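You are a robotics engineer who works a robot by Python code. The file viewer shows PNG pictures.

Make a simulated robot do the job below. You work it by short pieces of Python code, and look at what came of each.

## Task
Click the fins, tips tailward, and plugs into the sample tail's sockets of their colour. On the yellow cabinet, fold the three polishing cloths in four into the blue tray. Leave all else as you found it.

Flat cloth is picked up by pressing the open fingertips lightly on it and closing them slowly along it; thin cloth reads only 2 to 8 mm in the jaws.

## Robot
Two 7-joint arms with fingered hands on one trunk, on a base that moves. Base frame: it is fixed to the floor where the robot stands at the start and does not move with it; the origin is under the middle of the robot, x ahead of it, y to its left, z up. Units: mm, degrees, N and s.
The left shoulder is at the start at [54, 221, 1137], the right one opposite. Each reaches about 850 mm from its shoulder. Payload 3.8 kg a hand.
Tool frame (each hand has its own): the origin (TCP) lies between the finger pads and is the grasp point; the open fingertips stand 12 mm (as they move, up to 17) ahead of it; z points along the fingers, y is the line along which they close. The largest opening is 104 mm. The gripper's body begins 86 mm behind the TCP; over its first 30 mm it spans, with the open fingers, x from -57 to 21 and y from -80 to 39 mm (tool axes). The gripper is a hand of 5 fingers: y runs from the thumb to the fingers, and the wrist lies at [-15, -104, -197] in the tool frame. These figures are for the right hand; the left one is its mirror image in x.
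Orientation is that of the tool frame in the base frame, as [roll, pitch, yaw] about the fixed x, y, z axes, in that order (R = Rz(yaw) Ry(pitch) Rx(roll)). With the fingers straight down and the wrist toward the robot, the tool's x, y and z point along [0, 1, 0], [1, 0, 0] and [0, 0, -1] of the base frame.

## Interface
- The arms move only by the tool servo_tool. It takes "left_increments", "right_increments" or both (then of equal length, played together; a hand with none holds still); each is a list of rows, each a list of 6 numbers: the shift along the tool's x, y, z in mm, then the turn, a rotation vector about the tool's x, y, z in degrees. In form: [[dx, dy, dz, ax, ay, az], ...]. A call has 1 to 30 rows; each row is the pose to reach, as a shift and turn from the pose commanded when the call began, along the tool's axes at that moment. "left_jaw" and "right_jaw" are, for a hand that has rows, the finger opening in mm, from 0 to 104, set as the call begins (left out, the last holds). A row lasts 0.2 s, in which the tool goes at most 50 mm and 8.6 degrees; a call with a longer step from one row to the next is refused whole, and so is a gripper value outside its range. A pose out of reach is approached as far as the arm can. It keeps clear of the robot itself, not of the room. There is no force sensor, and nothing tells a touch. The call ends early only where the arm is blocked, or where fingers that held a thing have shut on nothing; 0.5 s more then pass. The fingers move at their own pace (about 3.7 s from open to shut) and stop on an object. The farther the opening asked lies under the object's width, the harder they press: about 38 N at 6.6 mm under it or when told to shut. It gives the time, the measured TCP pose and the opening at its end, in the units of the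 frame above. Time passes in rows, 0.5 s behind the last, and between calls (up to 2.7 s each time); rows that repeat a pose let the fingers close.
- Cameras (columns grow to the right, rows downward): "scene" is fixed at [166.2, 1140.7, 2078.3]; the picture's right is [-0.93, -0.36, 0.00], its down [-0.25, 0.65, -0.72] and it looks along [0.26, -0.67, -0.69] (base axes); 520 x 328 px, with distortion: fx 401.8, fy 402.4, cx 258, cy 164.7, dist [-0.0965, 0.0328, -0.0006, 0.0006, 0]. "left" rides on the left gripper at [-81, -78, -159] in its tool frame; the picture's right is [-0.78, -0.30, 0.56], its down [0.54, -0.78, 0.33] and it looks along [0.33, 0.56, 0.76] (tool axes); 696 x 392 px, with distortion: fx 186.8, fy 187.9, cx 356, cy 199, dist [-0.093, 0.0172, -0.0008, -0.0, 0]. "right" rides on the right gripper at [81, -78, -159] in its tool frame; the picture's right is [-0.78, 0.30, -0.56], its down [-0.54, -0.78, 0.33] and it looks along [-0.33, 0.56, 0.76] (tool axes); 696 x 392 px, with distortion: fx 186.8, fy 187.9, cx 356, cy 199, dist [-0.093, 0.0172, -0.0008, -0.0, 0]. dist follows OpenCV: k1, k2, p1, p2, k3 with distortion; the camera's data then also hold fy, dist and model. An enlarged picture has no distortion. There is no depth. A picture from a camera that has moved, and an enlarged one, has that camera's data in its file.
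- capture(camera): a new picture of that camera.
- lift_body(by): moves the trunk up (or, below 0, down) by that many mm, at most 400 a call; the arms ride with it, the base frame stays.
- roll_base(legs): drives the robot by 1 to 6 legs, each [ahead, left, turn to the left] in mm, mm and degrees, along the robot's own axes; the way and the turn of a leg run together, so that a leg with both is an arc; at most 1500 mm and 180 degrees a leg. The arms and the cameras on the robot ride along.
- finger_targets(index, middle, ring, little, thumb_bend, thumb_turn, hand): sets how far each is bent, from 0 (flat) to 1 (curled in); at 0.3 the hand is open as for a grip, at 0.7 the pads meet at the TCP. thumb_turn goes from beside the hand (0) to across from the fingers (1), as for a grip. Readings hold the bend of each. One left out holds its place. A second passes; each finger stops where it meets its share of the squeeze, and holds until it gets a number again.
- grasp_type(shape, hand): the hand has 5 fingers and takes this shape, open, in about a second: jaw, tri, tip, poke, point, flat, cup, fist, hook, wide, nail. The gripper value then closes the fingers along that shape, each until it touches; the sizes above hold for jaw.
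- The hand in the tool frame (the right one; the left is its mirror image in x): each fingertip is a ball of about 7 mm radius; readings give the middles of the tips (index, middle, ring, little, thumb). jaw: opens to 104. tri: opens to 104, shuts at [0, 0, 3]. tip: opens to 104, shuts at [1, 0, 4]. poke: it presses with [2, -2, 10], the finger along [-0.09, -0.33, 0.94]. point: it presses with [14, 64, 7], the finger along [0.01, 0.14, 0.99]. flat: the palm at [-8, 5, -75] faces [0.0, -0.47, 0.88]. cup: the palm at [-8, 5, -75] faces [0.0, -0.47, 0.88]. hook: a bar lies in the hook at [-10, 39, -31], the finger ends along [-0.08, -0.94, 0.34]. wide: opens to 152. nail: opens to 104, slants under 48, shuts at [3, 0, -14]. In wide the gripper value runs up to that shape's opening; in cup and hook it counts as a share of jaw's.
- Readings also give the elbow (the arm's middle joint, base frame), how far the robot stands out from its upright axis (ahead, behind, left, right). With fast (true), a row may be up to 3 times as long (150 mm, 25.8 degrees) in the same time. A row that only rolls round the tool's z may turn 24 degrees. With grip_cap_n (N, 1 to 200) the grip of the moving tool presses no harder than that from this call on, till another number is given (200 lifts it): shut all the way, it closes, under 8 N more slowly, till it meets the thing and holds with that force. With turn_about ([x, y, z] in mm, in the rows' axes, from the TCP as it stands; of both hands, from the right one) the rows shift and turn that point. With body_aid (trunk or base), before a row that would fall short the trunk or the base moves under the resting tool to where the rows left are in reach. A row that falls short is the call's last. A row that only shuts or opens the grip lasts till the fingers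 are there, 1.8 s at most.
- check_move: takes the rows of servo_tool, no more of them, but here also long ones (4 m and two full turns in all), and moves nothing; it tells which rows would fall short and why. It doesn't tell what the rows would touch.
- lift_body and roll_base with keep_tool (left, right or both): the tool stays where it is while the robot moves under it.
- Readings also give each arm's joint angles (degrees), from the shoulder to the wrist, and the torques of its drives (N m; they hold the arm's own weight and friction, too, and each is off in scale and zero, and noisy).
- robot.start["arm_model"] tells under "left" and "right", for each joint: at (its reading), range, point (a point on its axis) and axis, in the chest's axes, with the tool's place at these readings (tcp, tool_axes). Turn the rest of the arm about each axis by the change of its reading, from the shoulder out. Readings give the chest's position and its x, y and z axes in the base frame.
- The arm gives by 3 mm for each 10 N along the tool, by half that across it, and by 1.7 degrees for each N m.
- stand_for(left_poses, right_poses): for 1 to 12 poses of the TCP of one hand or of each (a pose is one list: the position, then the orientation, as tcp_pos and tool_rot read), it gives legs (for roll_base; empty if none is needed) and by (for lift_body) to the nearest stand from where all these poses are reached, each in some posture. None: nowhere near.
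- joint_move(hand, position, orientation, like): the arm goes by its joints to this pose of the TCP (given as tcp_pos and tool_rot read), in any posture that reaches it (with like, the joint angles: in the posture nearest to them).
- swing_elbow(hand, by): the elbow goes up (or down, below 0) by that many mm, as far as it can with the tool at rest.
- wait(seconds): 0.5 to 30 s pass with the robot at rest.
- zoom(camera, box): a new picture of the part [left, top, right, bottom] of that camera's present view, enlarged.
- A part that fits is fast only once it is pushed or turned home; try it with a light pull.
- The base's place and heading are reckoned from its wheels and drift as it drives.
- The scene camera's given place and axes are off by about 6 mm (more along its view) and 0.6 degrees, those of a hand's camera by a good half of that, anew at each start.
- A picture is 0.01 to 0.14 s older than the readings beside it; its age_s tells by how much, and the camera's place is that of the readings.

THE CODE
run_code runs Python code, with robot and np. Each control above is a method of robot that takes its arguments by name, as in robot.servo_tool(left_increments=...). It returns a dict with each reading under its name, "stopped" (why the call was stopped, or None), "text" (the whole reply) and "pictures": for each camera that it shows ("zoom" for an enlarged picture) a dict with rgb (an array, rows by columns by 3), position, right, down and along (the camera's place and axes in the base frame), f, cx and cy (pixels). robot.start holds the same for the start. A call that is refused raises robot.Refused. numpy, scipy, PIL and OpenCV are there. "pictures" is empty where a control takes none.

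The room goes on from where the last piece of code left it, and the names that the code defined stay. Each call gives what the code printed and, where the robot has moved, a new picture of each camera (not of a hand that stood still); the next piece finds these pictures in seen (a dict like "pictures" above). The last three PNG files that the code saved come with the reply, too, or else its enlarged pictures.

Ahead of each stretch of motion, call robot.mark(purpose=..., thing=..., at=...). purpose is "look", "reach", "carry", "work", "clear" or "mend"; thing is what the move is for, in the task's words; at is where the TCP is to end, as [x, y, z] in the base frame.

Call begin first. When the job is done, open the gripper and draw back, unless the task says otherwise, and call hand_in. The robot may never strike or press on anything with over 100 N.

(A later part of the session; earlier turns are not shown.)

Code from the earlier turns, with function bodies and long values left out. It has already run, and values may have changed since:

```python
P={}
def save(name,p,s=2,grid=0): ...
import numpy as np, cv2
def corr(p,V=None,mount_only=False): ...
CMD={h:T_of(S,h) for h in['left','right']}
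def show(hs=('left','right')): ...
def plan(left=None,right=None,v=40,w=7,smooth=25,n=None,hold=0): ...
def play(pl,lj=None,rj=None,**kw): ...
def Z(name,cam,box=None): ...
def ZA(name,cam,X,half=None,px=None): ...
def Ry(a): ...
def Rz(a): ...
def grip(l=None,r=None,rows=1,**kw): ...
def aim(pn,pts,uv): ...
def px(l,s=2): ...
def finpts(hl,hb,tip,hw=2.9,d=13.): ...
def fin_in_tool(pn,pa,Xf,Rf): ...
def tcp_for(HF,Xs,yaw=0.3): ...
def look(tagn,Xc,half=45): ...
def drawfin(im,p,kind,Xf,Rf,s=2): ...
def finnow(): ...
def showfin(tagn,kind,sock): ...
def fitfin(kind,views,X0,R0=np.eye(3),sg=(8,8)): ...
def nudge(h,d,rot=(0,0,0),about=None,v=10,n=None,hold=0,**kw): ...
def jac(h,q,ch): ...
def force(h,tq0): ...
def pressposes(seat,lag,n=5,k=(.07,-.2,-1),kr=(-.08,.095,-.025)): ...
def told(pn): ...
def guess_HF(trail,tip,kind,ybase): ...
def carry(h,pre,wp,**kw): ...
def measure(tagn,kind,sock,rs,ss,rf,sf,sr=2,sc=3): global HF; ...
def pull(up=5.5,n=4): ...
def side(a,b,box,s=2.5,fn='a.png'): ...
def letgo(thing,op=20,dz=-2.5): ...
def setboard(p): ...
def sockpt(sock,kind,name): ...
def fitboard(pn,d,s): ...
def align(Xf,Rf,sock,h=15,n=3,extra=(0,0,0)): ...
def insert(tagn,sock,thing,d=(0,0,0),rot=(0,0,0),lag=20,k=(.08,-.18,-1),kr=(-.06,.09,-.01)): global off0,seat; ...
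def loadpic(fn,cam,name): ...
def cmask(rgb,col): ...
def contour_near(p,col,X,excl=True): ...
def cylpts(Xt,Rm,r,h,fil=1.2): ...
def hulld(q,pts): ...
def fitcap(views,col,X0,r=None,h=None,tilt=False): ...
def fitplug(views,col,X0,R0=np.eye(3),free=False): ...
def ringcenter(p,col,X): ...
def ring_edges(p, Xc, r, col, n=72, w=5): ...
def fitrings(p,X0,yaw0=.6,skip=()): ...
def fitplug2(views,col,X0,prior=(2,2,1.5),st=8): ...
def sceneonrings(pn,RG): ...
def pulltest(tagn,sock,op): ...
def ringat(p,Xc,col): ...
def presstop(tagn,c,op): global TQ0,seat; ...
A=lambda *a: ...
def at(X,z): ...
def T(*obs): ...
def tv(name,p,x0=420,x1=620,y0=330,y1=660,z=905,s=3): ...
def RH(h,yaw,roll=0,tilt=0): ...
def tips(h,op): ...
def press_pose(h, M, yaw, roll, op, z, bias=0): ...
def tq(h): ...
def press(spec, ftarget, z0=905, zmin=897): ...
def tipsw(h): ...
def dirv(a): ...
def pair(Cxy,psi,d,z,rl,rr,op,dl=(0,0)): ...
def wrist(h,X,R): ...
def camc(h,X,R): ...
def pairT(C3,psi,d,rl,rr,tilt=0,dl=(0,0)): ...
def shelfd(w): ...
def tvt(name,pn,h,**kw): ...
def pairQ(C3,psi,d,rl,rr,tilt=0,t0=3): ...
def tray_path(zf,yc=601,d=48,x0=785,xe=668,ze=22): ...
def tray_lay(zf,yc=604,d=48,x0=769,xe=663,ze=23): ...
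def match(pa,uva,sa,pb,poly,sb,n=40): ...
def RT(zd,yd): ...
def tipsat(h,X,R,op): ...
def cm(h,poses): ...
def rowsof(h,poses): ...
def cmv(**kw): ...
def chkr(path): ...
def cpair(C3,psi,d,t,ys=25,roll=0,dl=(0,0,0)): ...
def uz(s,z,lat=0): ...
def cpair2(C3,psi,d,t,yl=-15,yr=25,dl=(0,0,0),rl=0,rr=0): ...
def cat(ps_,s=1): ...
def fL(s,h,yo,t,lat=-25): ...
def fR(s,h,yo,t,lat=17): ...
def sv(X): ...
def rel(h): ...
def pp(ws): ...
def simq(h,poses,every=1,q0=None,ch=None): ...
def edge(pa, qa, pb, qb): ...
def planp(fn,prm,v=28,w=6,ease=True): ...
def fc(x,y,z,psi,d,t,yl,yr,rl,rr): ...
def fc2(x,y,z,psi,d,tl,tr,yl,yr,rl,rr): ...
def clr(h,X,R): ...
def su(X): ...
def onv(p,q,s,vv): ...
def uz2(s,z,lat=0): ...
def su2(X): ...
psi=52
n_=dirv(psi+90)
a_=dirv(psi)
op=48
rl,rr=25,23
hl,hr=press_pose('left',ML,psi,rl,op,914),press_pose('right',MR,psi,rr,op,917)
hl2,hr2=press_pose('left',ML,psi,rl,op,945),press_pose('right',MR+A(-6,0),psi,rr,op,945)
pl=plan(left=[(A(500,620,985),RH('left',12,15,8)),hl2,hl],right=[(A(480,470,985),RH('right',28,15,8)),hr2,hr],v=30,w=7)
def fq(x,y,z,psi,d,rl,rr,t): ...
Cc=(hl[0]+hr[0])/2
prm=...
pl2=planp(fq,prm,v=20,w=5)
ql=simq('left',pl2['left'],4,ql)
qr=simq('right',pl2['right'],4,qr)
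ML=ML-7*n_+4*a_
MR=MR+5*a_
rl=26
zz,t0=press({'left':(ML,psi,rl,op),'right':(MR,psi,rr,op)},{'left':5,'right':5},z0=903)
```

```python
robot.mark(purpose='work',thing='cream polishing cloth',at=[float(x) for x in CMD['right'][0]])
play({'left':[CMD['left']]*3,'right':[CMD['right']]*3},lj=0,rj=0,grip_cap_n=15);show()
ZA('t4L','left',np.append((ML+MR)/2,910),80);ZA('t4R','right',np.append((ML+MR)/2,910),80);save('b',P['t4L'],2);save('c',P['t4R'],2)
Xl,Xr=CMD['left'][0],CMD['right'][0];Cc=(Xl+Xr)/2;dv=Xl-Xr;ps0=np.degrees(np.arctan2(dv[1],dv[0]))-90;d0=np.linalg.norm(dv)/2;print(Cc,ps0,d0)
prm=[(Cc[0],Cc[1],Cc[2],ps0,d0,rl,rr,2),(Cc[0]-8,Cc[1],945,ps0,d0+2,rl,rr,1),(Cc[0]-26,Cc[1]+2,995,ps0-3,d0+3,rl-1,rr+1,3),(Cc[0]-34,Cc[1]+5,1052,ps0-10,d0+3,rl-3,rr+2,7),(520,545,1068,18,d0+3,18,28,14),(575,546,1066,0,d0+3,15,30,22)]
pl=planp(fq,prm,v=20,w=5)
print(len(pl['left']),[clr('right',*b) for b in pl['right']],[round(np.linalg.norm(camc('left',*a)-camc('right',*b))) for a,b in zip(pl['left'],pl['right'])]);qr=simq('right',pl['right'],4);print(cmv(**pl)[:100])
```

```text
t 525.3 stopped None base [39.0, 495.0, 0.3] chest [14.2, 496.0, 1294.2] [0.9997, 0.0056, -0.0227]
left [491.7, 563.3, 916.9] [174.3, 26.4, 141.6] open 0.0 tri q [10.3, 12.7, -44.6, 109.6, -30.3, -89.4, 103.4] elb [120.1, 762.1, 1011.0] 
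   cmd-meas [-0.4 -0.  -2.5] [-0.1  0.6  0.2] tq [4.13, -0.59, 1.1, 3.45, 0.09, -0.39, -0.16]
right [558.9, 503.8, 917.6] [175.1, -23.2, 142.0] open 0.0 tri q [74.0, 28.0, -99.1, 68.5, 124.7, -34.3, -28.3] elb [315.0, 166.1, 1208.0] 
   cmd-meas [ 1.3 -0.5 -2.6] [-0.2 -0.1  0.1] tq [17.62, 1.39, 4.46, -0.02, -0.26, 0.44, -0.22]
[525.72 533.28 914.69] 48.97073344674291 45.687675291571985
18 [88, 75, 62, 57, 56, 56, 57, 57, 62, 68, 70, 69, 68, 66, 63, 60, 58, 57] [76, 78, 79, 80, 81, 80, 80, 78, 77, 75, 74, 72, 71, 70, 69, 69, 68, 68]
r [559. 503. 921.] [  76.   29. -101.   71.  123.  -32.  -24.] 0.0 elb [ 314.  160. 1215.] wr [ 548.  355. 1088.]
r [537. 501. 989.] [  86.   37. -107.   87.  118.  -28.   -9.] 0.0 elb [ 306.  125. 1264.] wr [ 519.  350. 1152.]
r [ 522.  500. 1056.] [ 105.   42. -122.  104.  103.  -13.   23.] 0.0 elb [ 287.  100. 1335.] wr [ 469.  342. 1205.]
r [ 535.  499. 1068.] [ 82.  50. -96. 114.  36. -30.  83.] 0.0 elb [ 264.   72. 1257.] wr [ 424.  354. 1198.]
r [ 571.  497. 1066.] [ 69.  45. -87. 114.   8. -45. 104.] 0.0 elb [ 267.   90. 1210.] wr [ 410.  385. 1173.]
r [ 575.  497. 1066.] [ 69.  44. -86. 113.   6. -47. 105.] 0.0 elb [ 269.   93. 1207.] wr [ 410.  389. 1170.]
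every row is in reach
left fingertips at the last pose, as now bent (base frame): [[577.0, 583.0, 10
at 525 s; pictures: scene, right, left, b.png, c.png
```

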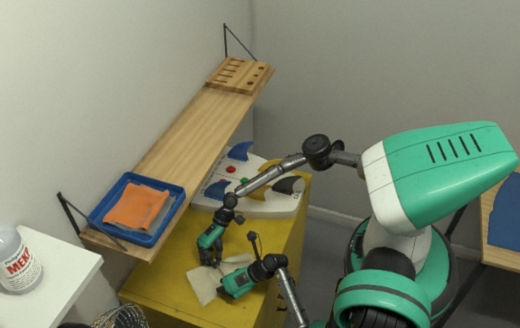

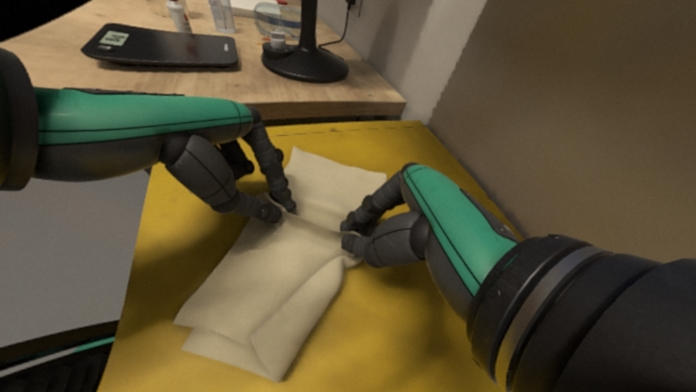

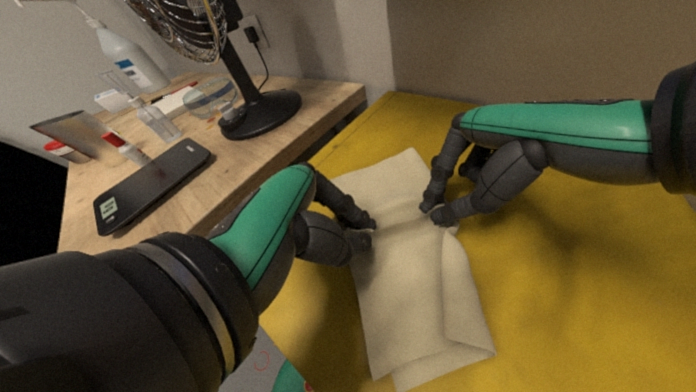

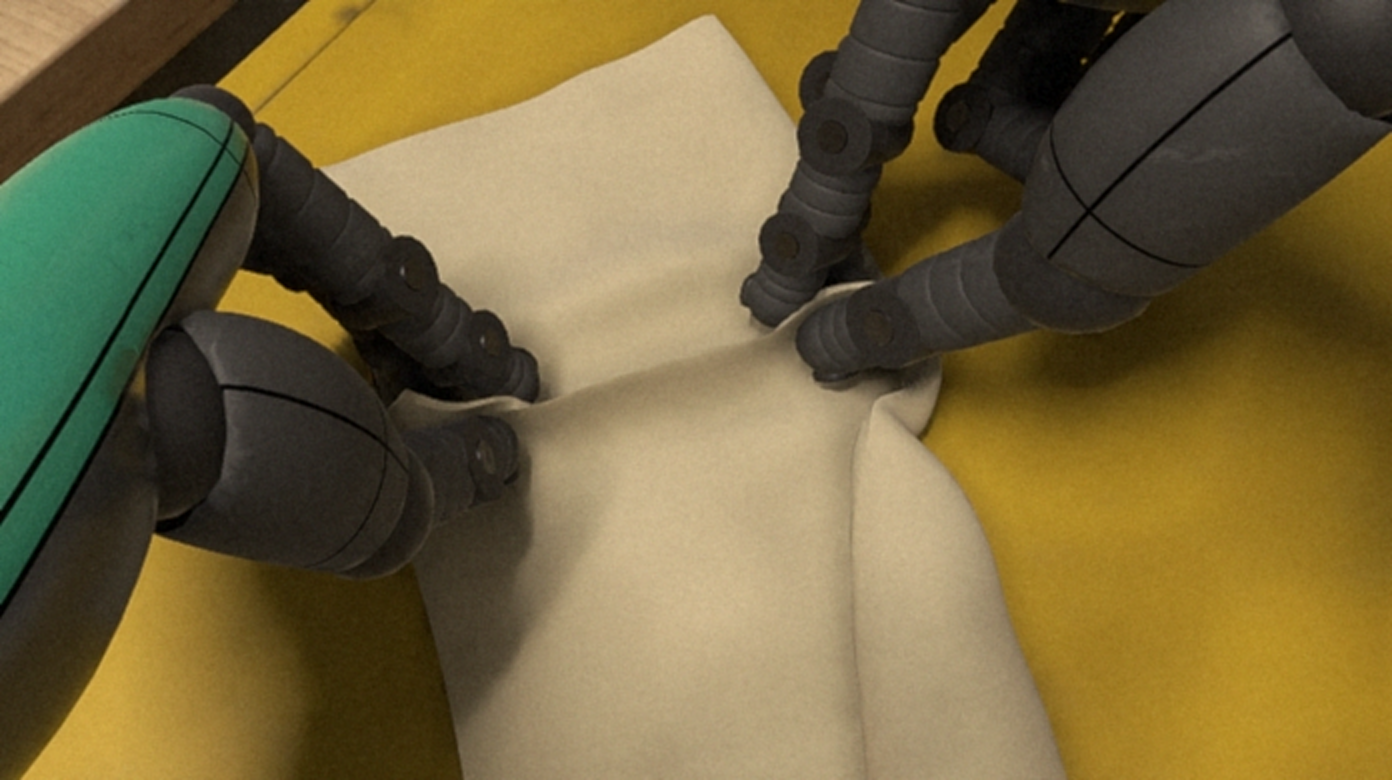

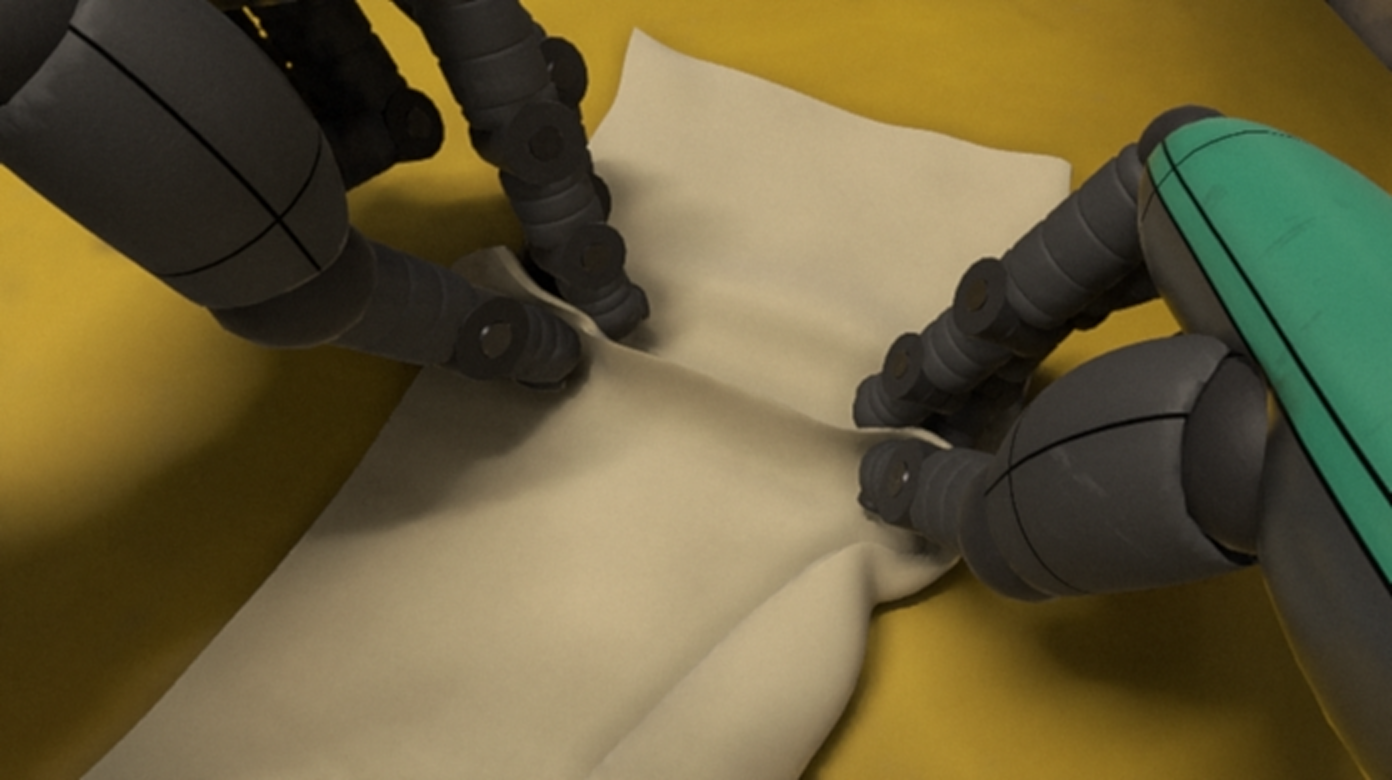

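```python
Z('t5L','left');Z('t5R','right');ZA('t5S','scene',(530,520,910),110);save('a',P['t5S'],2)
tv('b.png',told('t5L'),360,700,340,700,907,3);tv('c.png',told('t5R'),360,700,340,700,907,3)
```

```text
at 525 s; pictures: a.png, b.png, c.png
```

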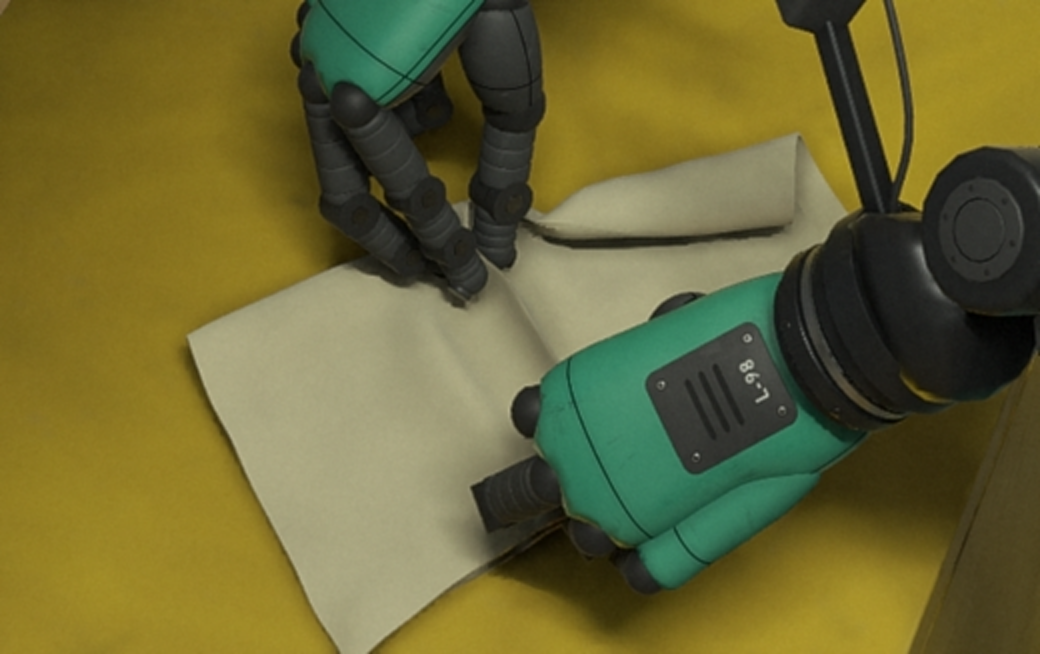

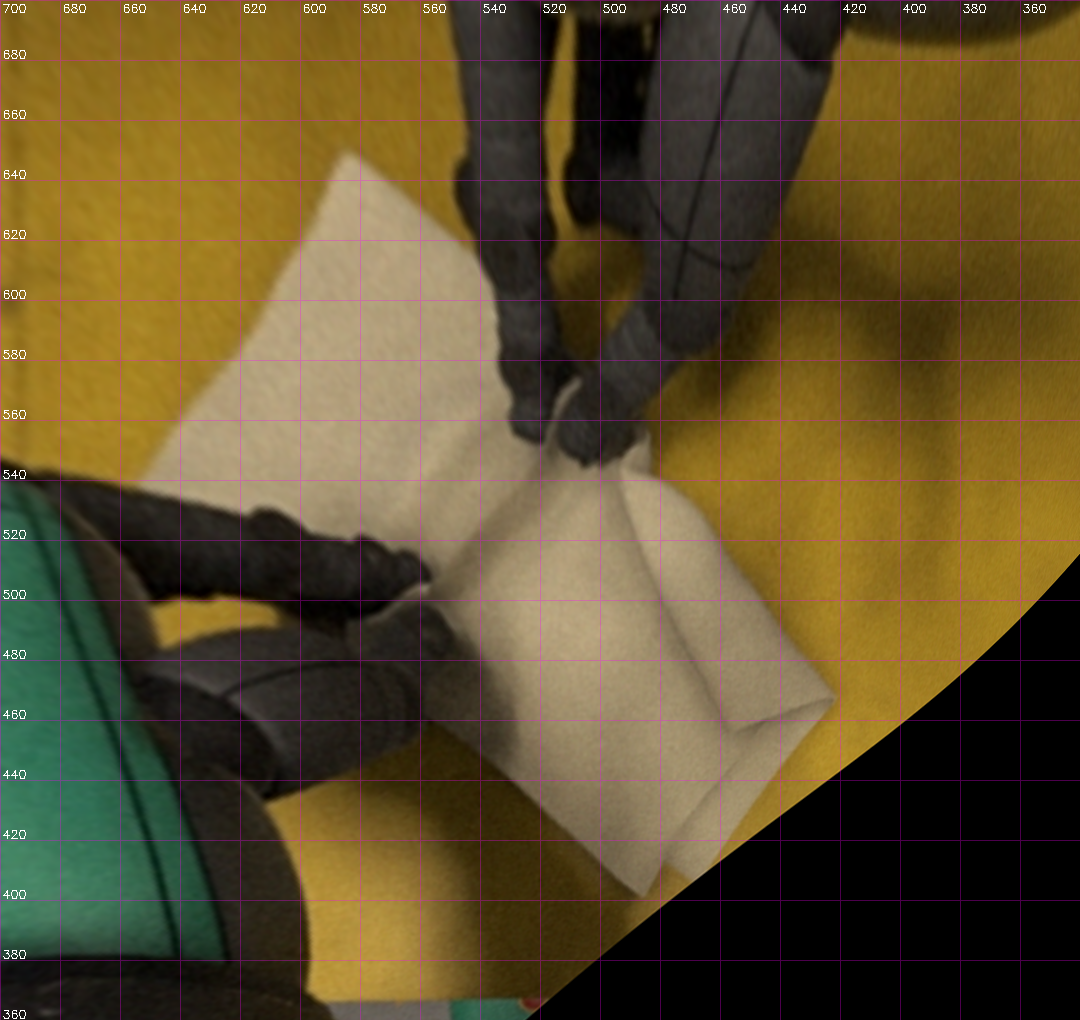

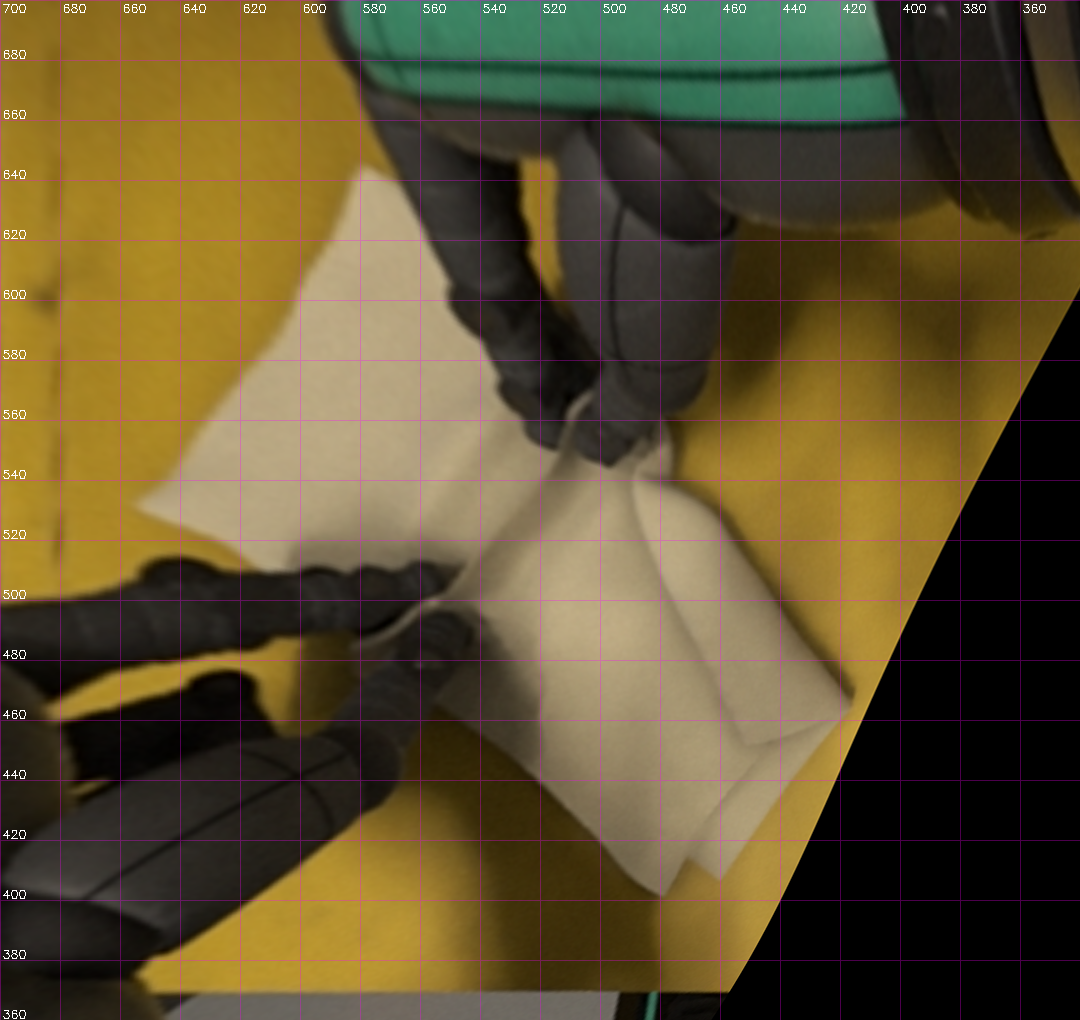

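```python
robot.mark(purpose='work',thing='cream polishing cloth',at=[575,497,1066])
play(pl);show()
ZA('t6L','left',(575,546,1000),110);ZA('t6R','right',(575,546,1000),110);save('b',P['t6L'],2);save('c',P['t6R'],2)
ZA('t6S','scene',(575,546,1000),130);save('a',P['t6S'],2)
```

```text
t 529.4 stopped None base [39.0, 495.0, 0.3] chest [15.6, 496.4, 1294.6] [0.9997, 0.0056, -0.0236]
left [574.4, 593.2, 1064.4] [154.7, 13.9, 84.0] open 0.0 tri q [25.0, 34.1, -33.4, 119.0, 10.7, -60.8, 51.2] elb [176.1, 869.1, 1074.0] 
   cmd-meas [0.6 1.5 1.6] [-0.  -0.4  0.4] tq [11.12, 4.94, 6.12, 3.65, -1.71, 0.31, -0.14]
right [573.9, 499.3, 1064.6] [152.3, -28.0, 102.4] open 0.0 tri q [69.6, 44.5, -87.5, 113.4, 6.3, -46.3, 106.2] elb [271.2, 93.2, 1210.1] 
   cmd-meas [ 1.1 -2.   1.4] [-0.3 -0.3 -0.3] tq [16.57, 2.71, 8.65, 1.15, -0.71, -0.25, -0.09]
at 531 s; pictures: scene, right, left, b.png, c.png, a.png
```

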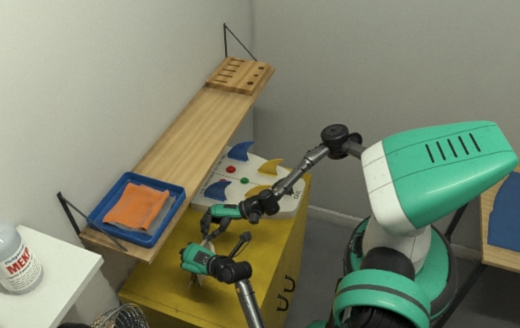

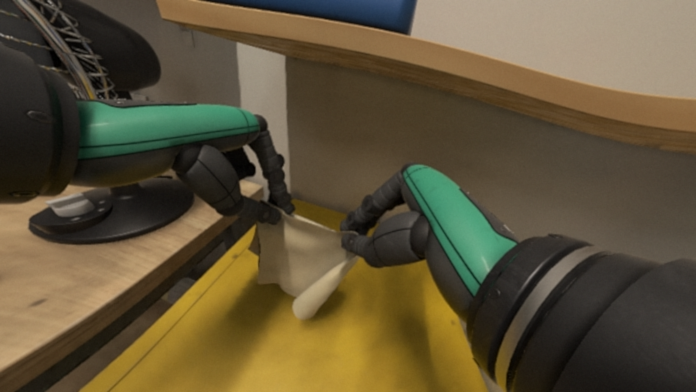

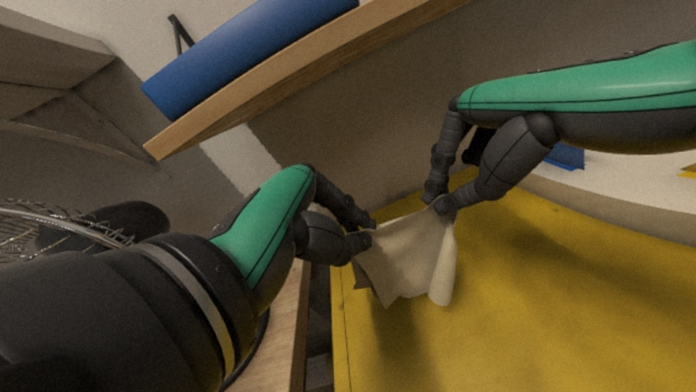

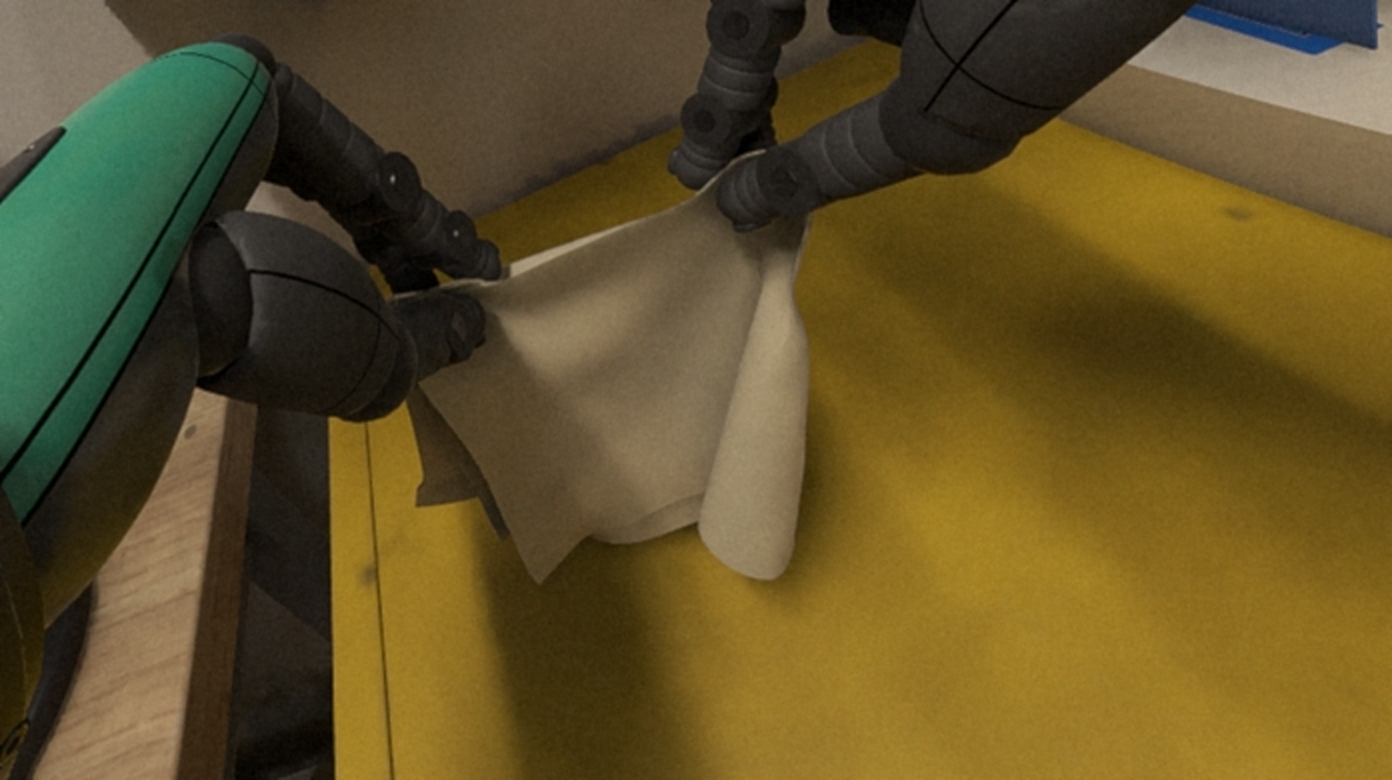

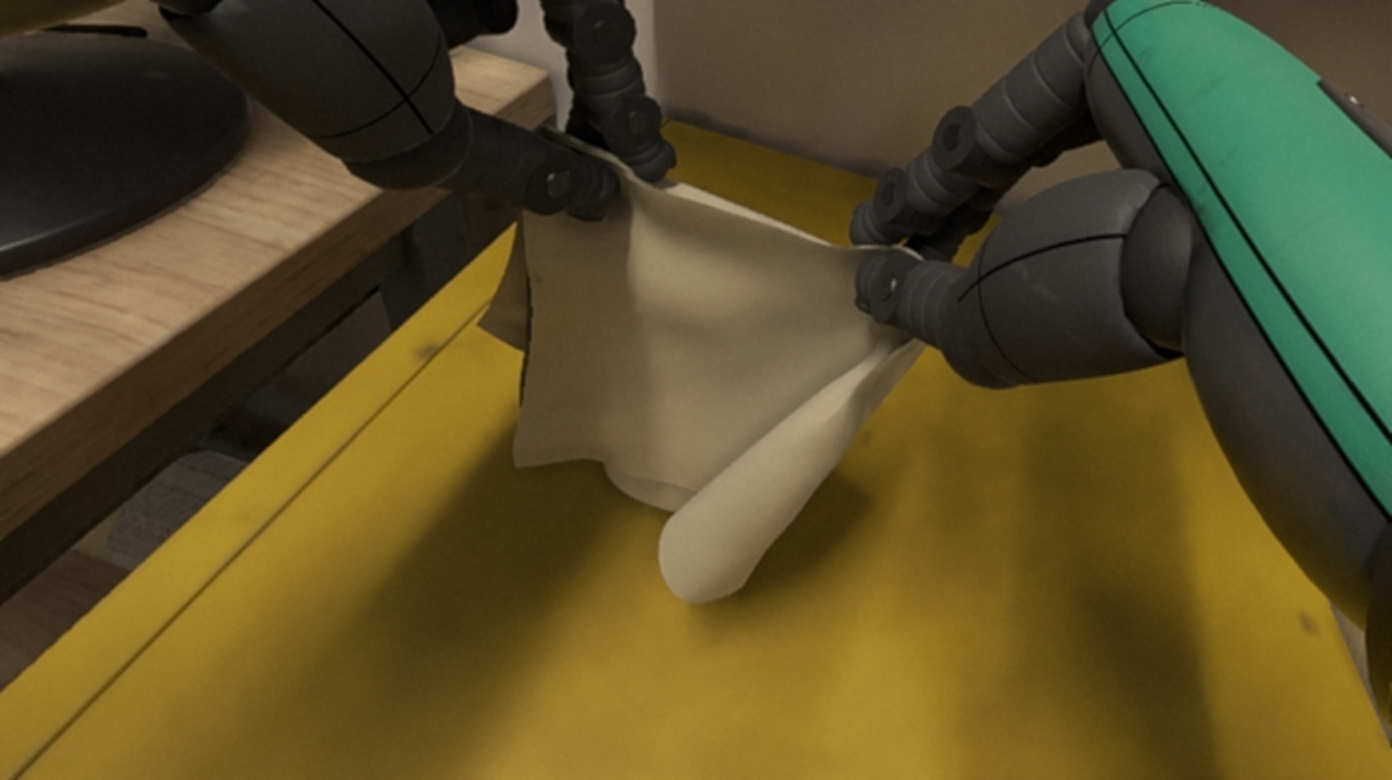

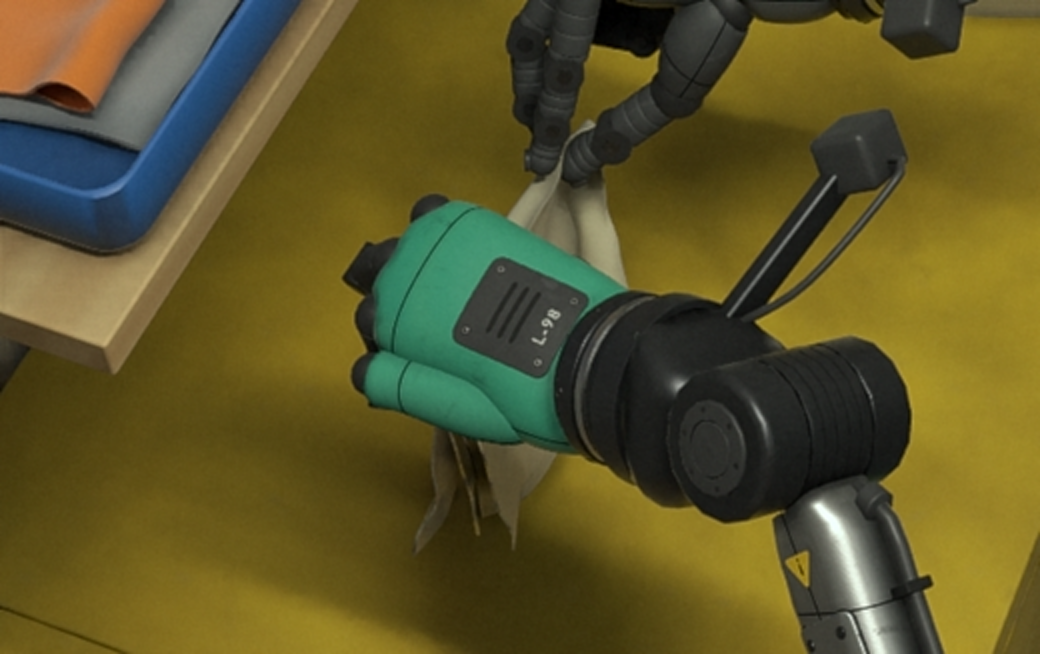

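```python
pl_,pr_,ps_=told('t6L'),told('t6R'),corr('t6S')
print('near free corner',T((pl_,(540,583),2),(pr_,(515,467),2),(ps_,(514,550),2)),'far',T((pl_,(417,506),2),(pr_,(477,325),2),(ps_,(415,554),2)),'cone',T((pl_,(765,578),2),(pr_,(703,602),2)))
dd=46.7
prm=[(575,546,1066,0,48.7,15,30,22),(592,546,1042,0,dd,16,30,17),(620,546,1017,0,dd,16,30,13),(660,546,978,0,dd,16,30,9),(695,546,944,0,dd,16,30,6),(710,546,930,0,dd,16,30,5)]
pl=planp(fq,prm,v=17,w=5)
t_=cmv(**pl);c1=[min(clr('left',*a),clr('right',*b)) for a,b in zip(pl['left'],pl['right'])];print(len(pl['left']),t_[:60],c1,[round(np.linalg.norm(camc('left',*a)-camc('right',*b))) for a,b in zip(pl['left'],pl['right'])])
if t_.startswith('every') and min(c1)>25:
    robot.mark(purpose='mend',thing='cream polishing cloth',at=[710,499,930])
    play(pl);show()
    ZA('t7L','left',(660,540,915),95);ZA('t7R','right',(660,540,915),95);save('b',P['t7L'],2);save('c',P['t7R'],2)
    ZA('t7S','scene',(640,546,930),110);save('a',P['t7S'],2)
```

```text
near free corner (array([554.4, 612. , 939.6]), [2.9, 3.3, 2.3]) far (array([579.3, 642.1, 971.6]), [3.0, 3.1, 2.6]) cone (array([559.1, 541. , 873.4]), [0.5, 0.5])
14 every row is in reach
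left fingertips at the last pose, as n [56, 62, 62, 65, 62, 62, 63, 62, 63, 60, 59, 61, 65, 66] [68, 67, 67, 67, 67, 67, 67, 67, 67, 67, 67, 67, 67, 67]
t 534.4 stopped None base [39.0, 495.0, 0.3] chest [15.4, 496.3, 1295.6] [0.9997, 0.0056, -0.0232]
left [710.8, 592.3, 929.0] [171.5, 15.8, 88.2] open 0.0 tri q [46.2, 15.1, -39.4, 61.0, 29.0, -45.2, 31.5] elb [272.0, 777.0, 1108.0] 
   cmd-meas [-0.8  0.4  1. ] [-0.1  0.3  0.3] tq [15.75, 2.58, 4.38, 5.08, -0.74, 0.58, 0.03]
right [709.1, 499.1, 928.2] [171.2, -30.1, 93.1] open 0.0 tri q [75.8, 16.6, -104.7, 53.7, 56.7, -15.8, 76.5] elb [332.0, 221.0, 1210.0] 
   cmd-meas [0.9 0.2 1.8] [-0.2  0.  -0.2] tq [22.39, 0.67, 5.81, -0.73, -0.01, 0.39, -0.11]
at 535 s; pictures: scene, right, left, b.png, c.png, a.png
```

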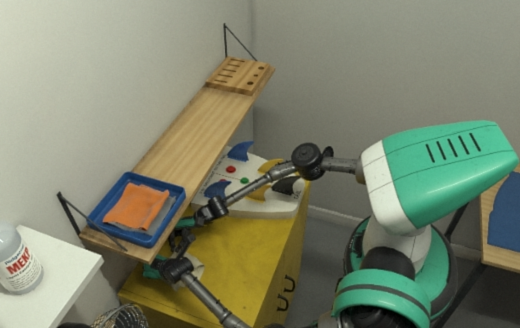

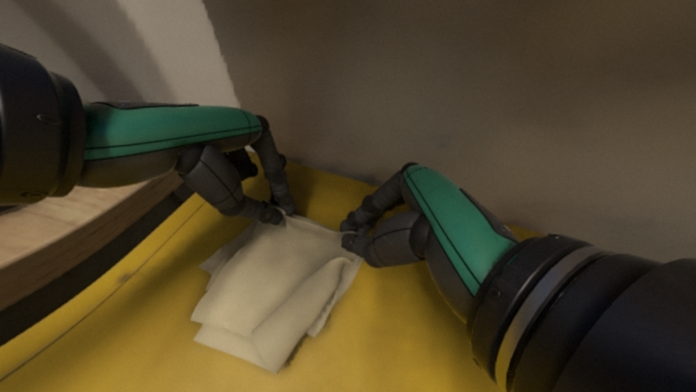

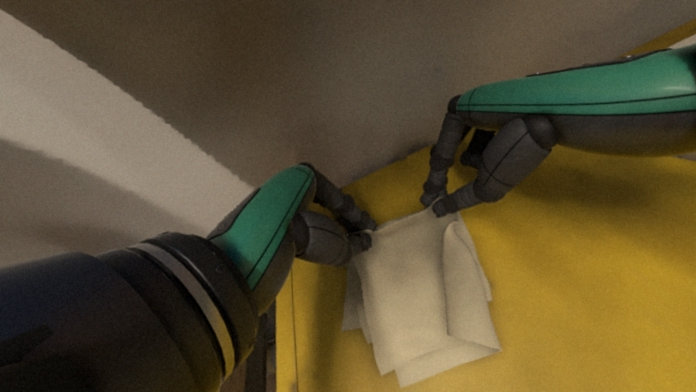

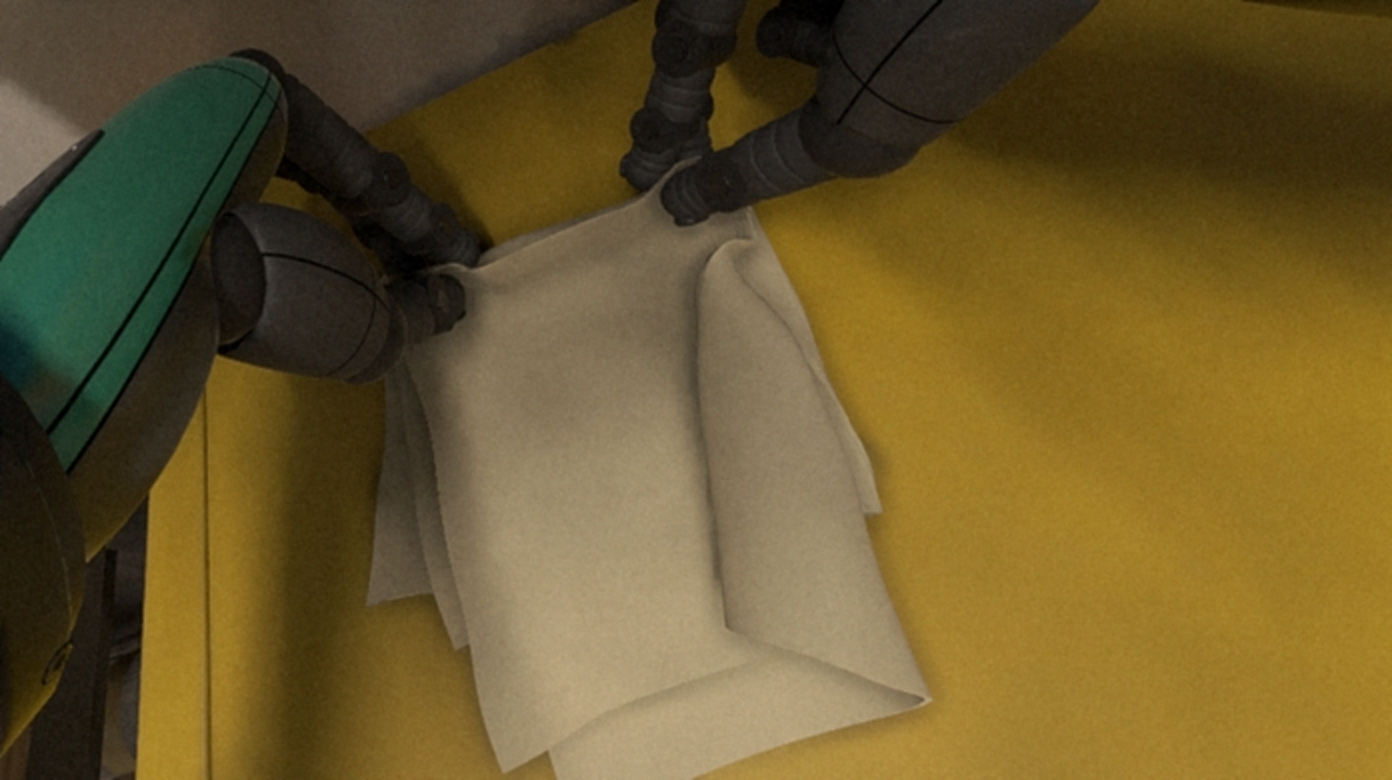

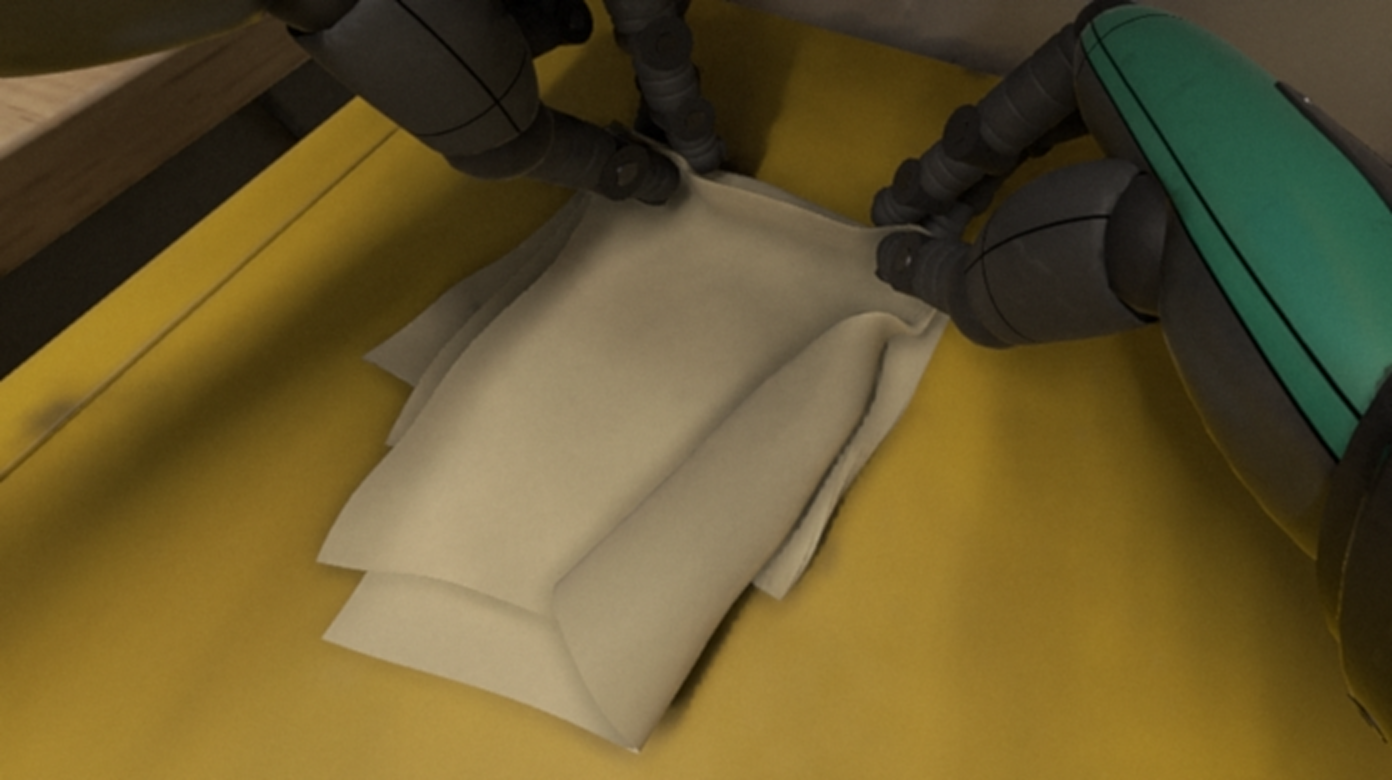

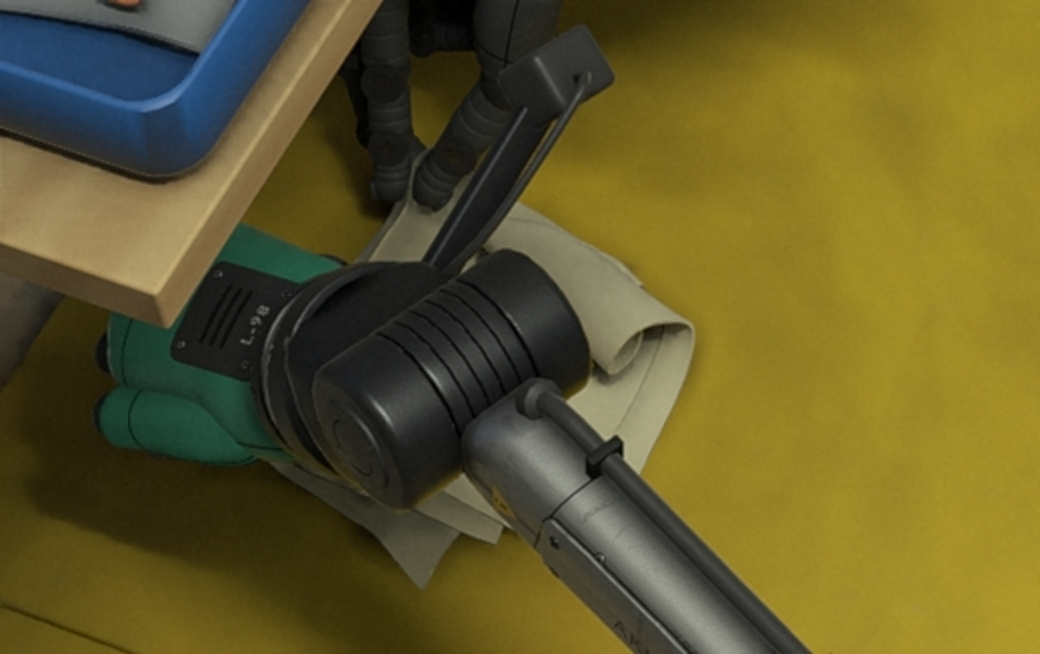

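```python
Z('t8L','left');tv('a.png',told('t8L'),540,760,440,660,912,4.5)
Xr,Rr=CMD['right']
robot.mark(purpose='mend',thing='cream polishing cloth',at=[float(x) for x in Xr])
play({'right':[(Xr,Rr)]*2},rj=18);show(['right'])
ZA('t9L','left',(660,520,915),85);ZA('t9R','right',(660,520,915),85);save('b',P['t9L'],2);save('c',P['t9R'],2)
```

```text
t 536.1 stopped None base [39.0, 495.0, 0.3] chest [15.5, 496.3, 1295.6] [0.9997, 0.0056, -0.0233]
right [709.4, 499.0, 927.9] [171.2, -30.1, 93.1] open 19.4 tri q [75.8, 16.5, -104.7, 53.6, 56.8, -15.8, 76.4] elb [332.0, 221.0, 1210.0] 
   cmd-meas [0.6 0.3 2.1] [-0.2  0.  -0.2] tq [23.32, -0.27, 6.38, 0.16, 0.0, 0.71, 0.0]
at 536 s; pictures: scene, right, a.png, b.png, c.png
```

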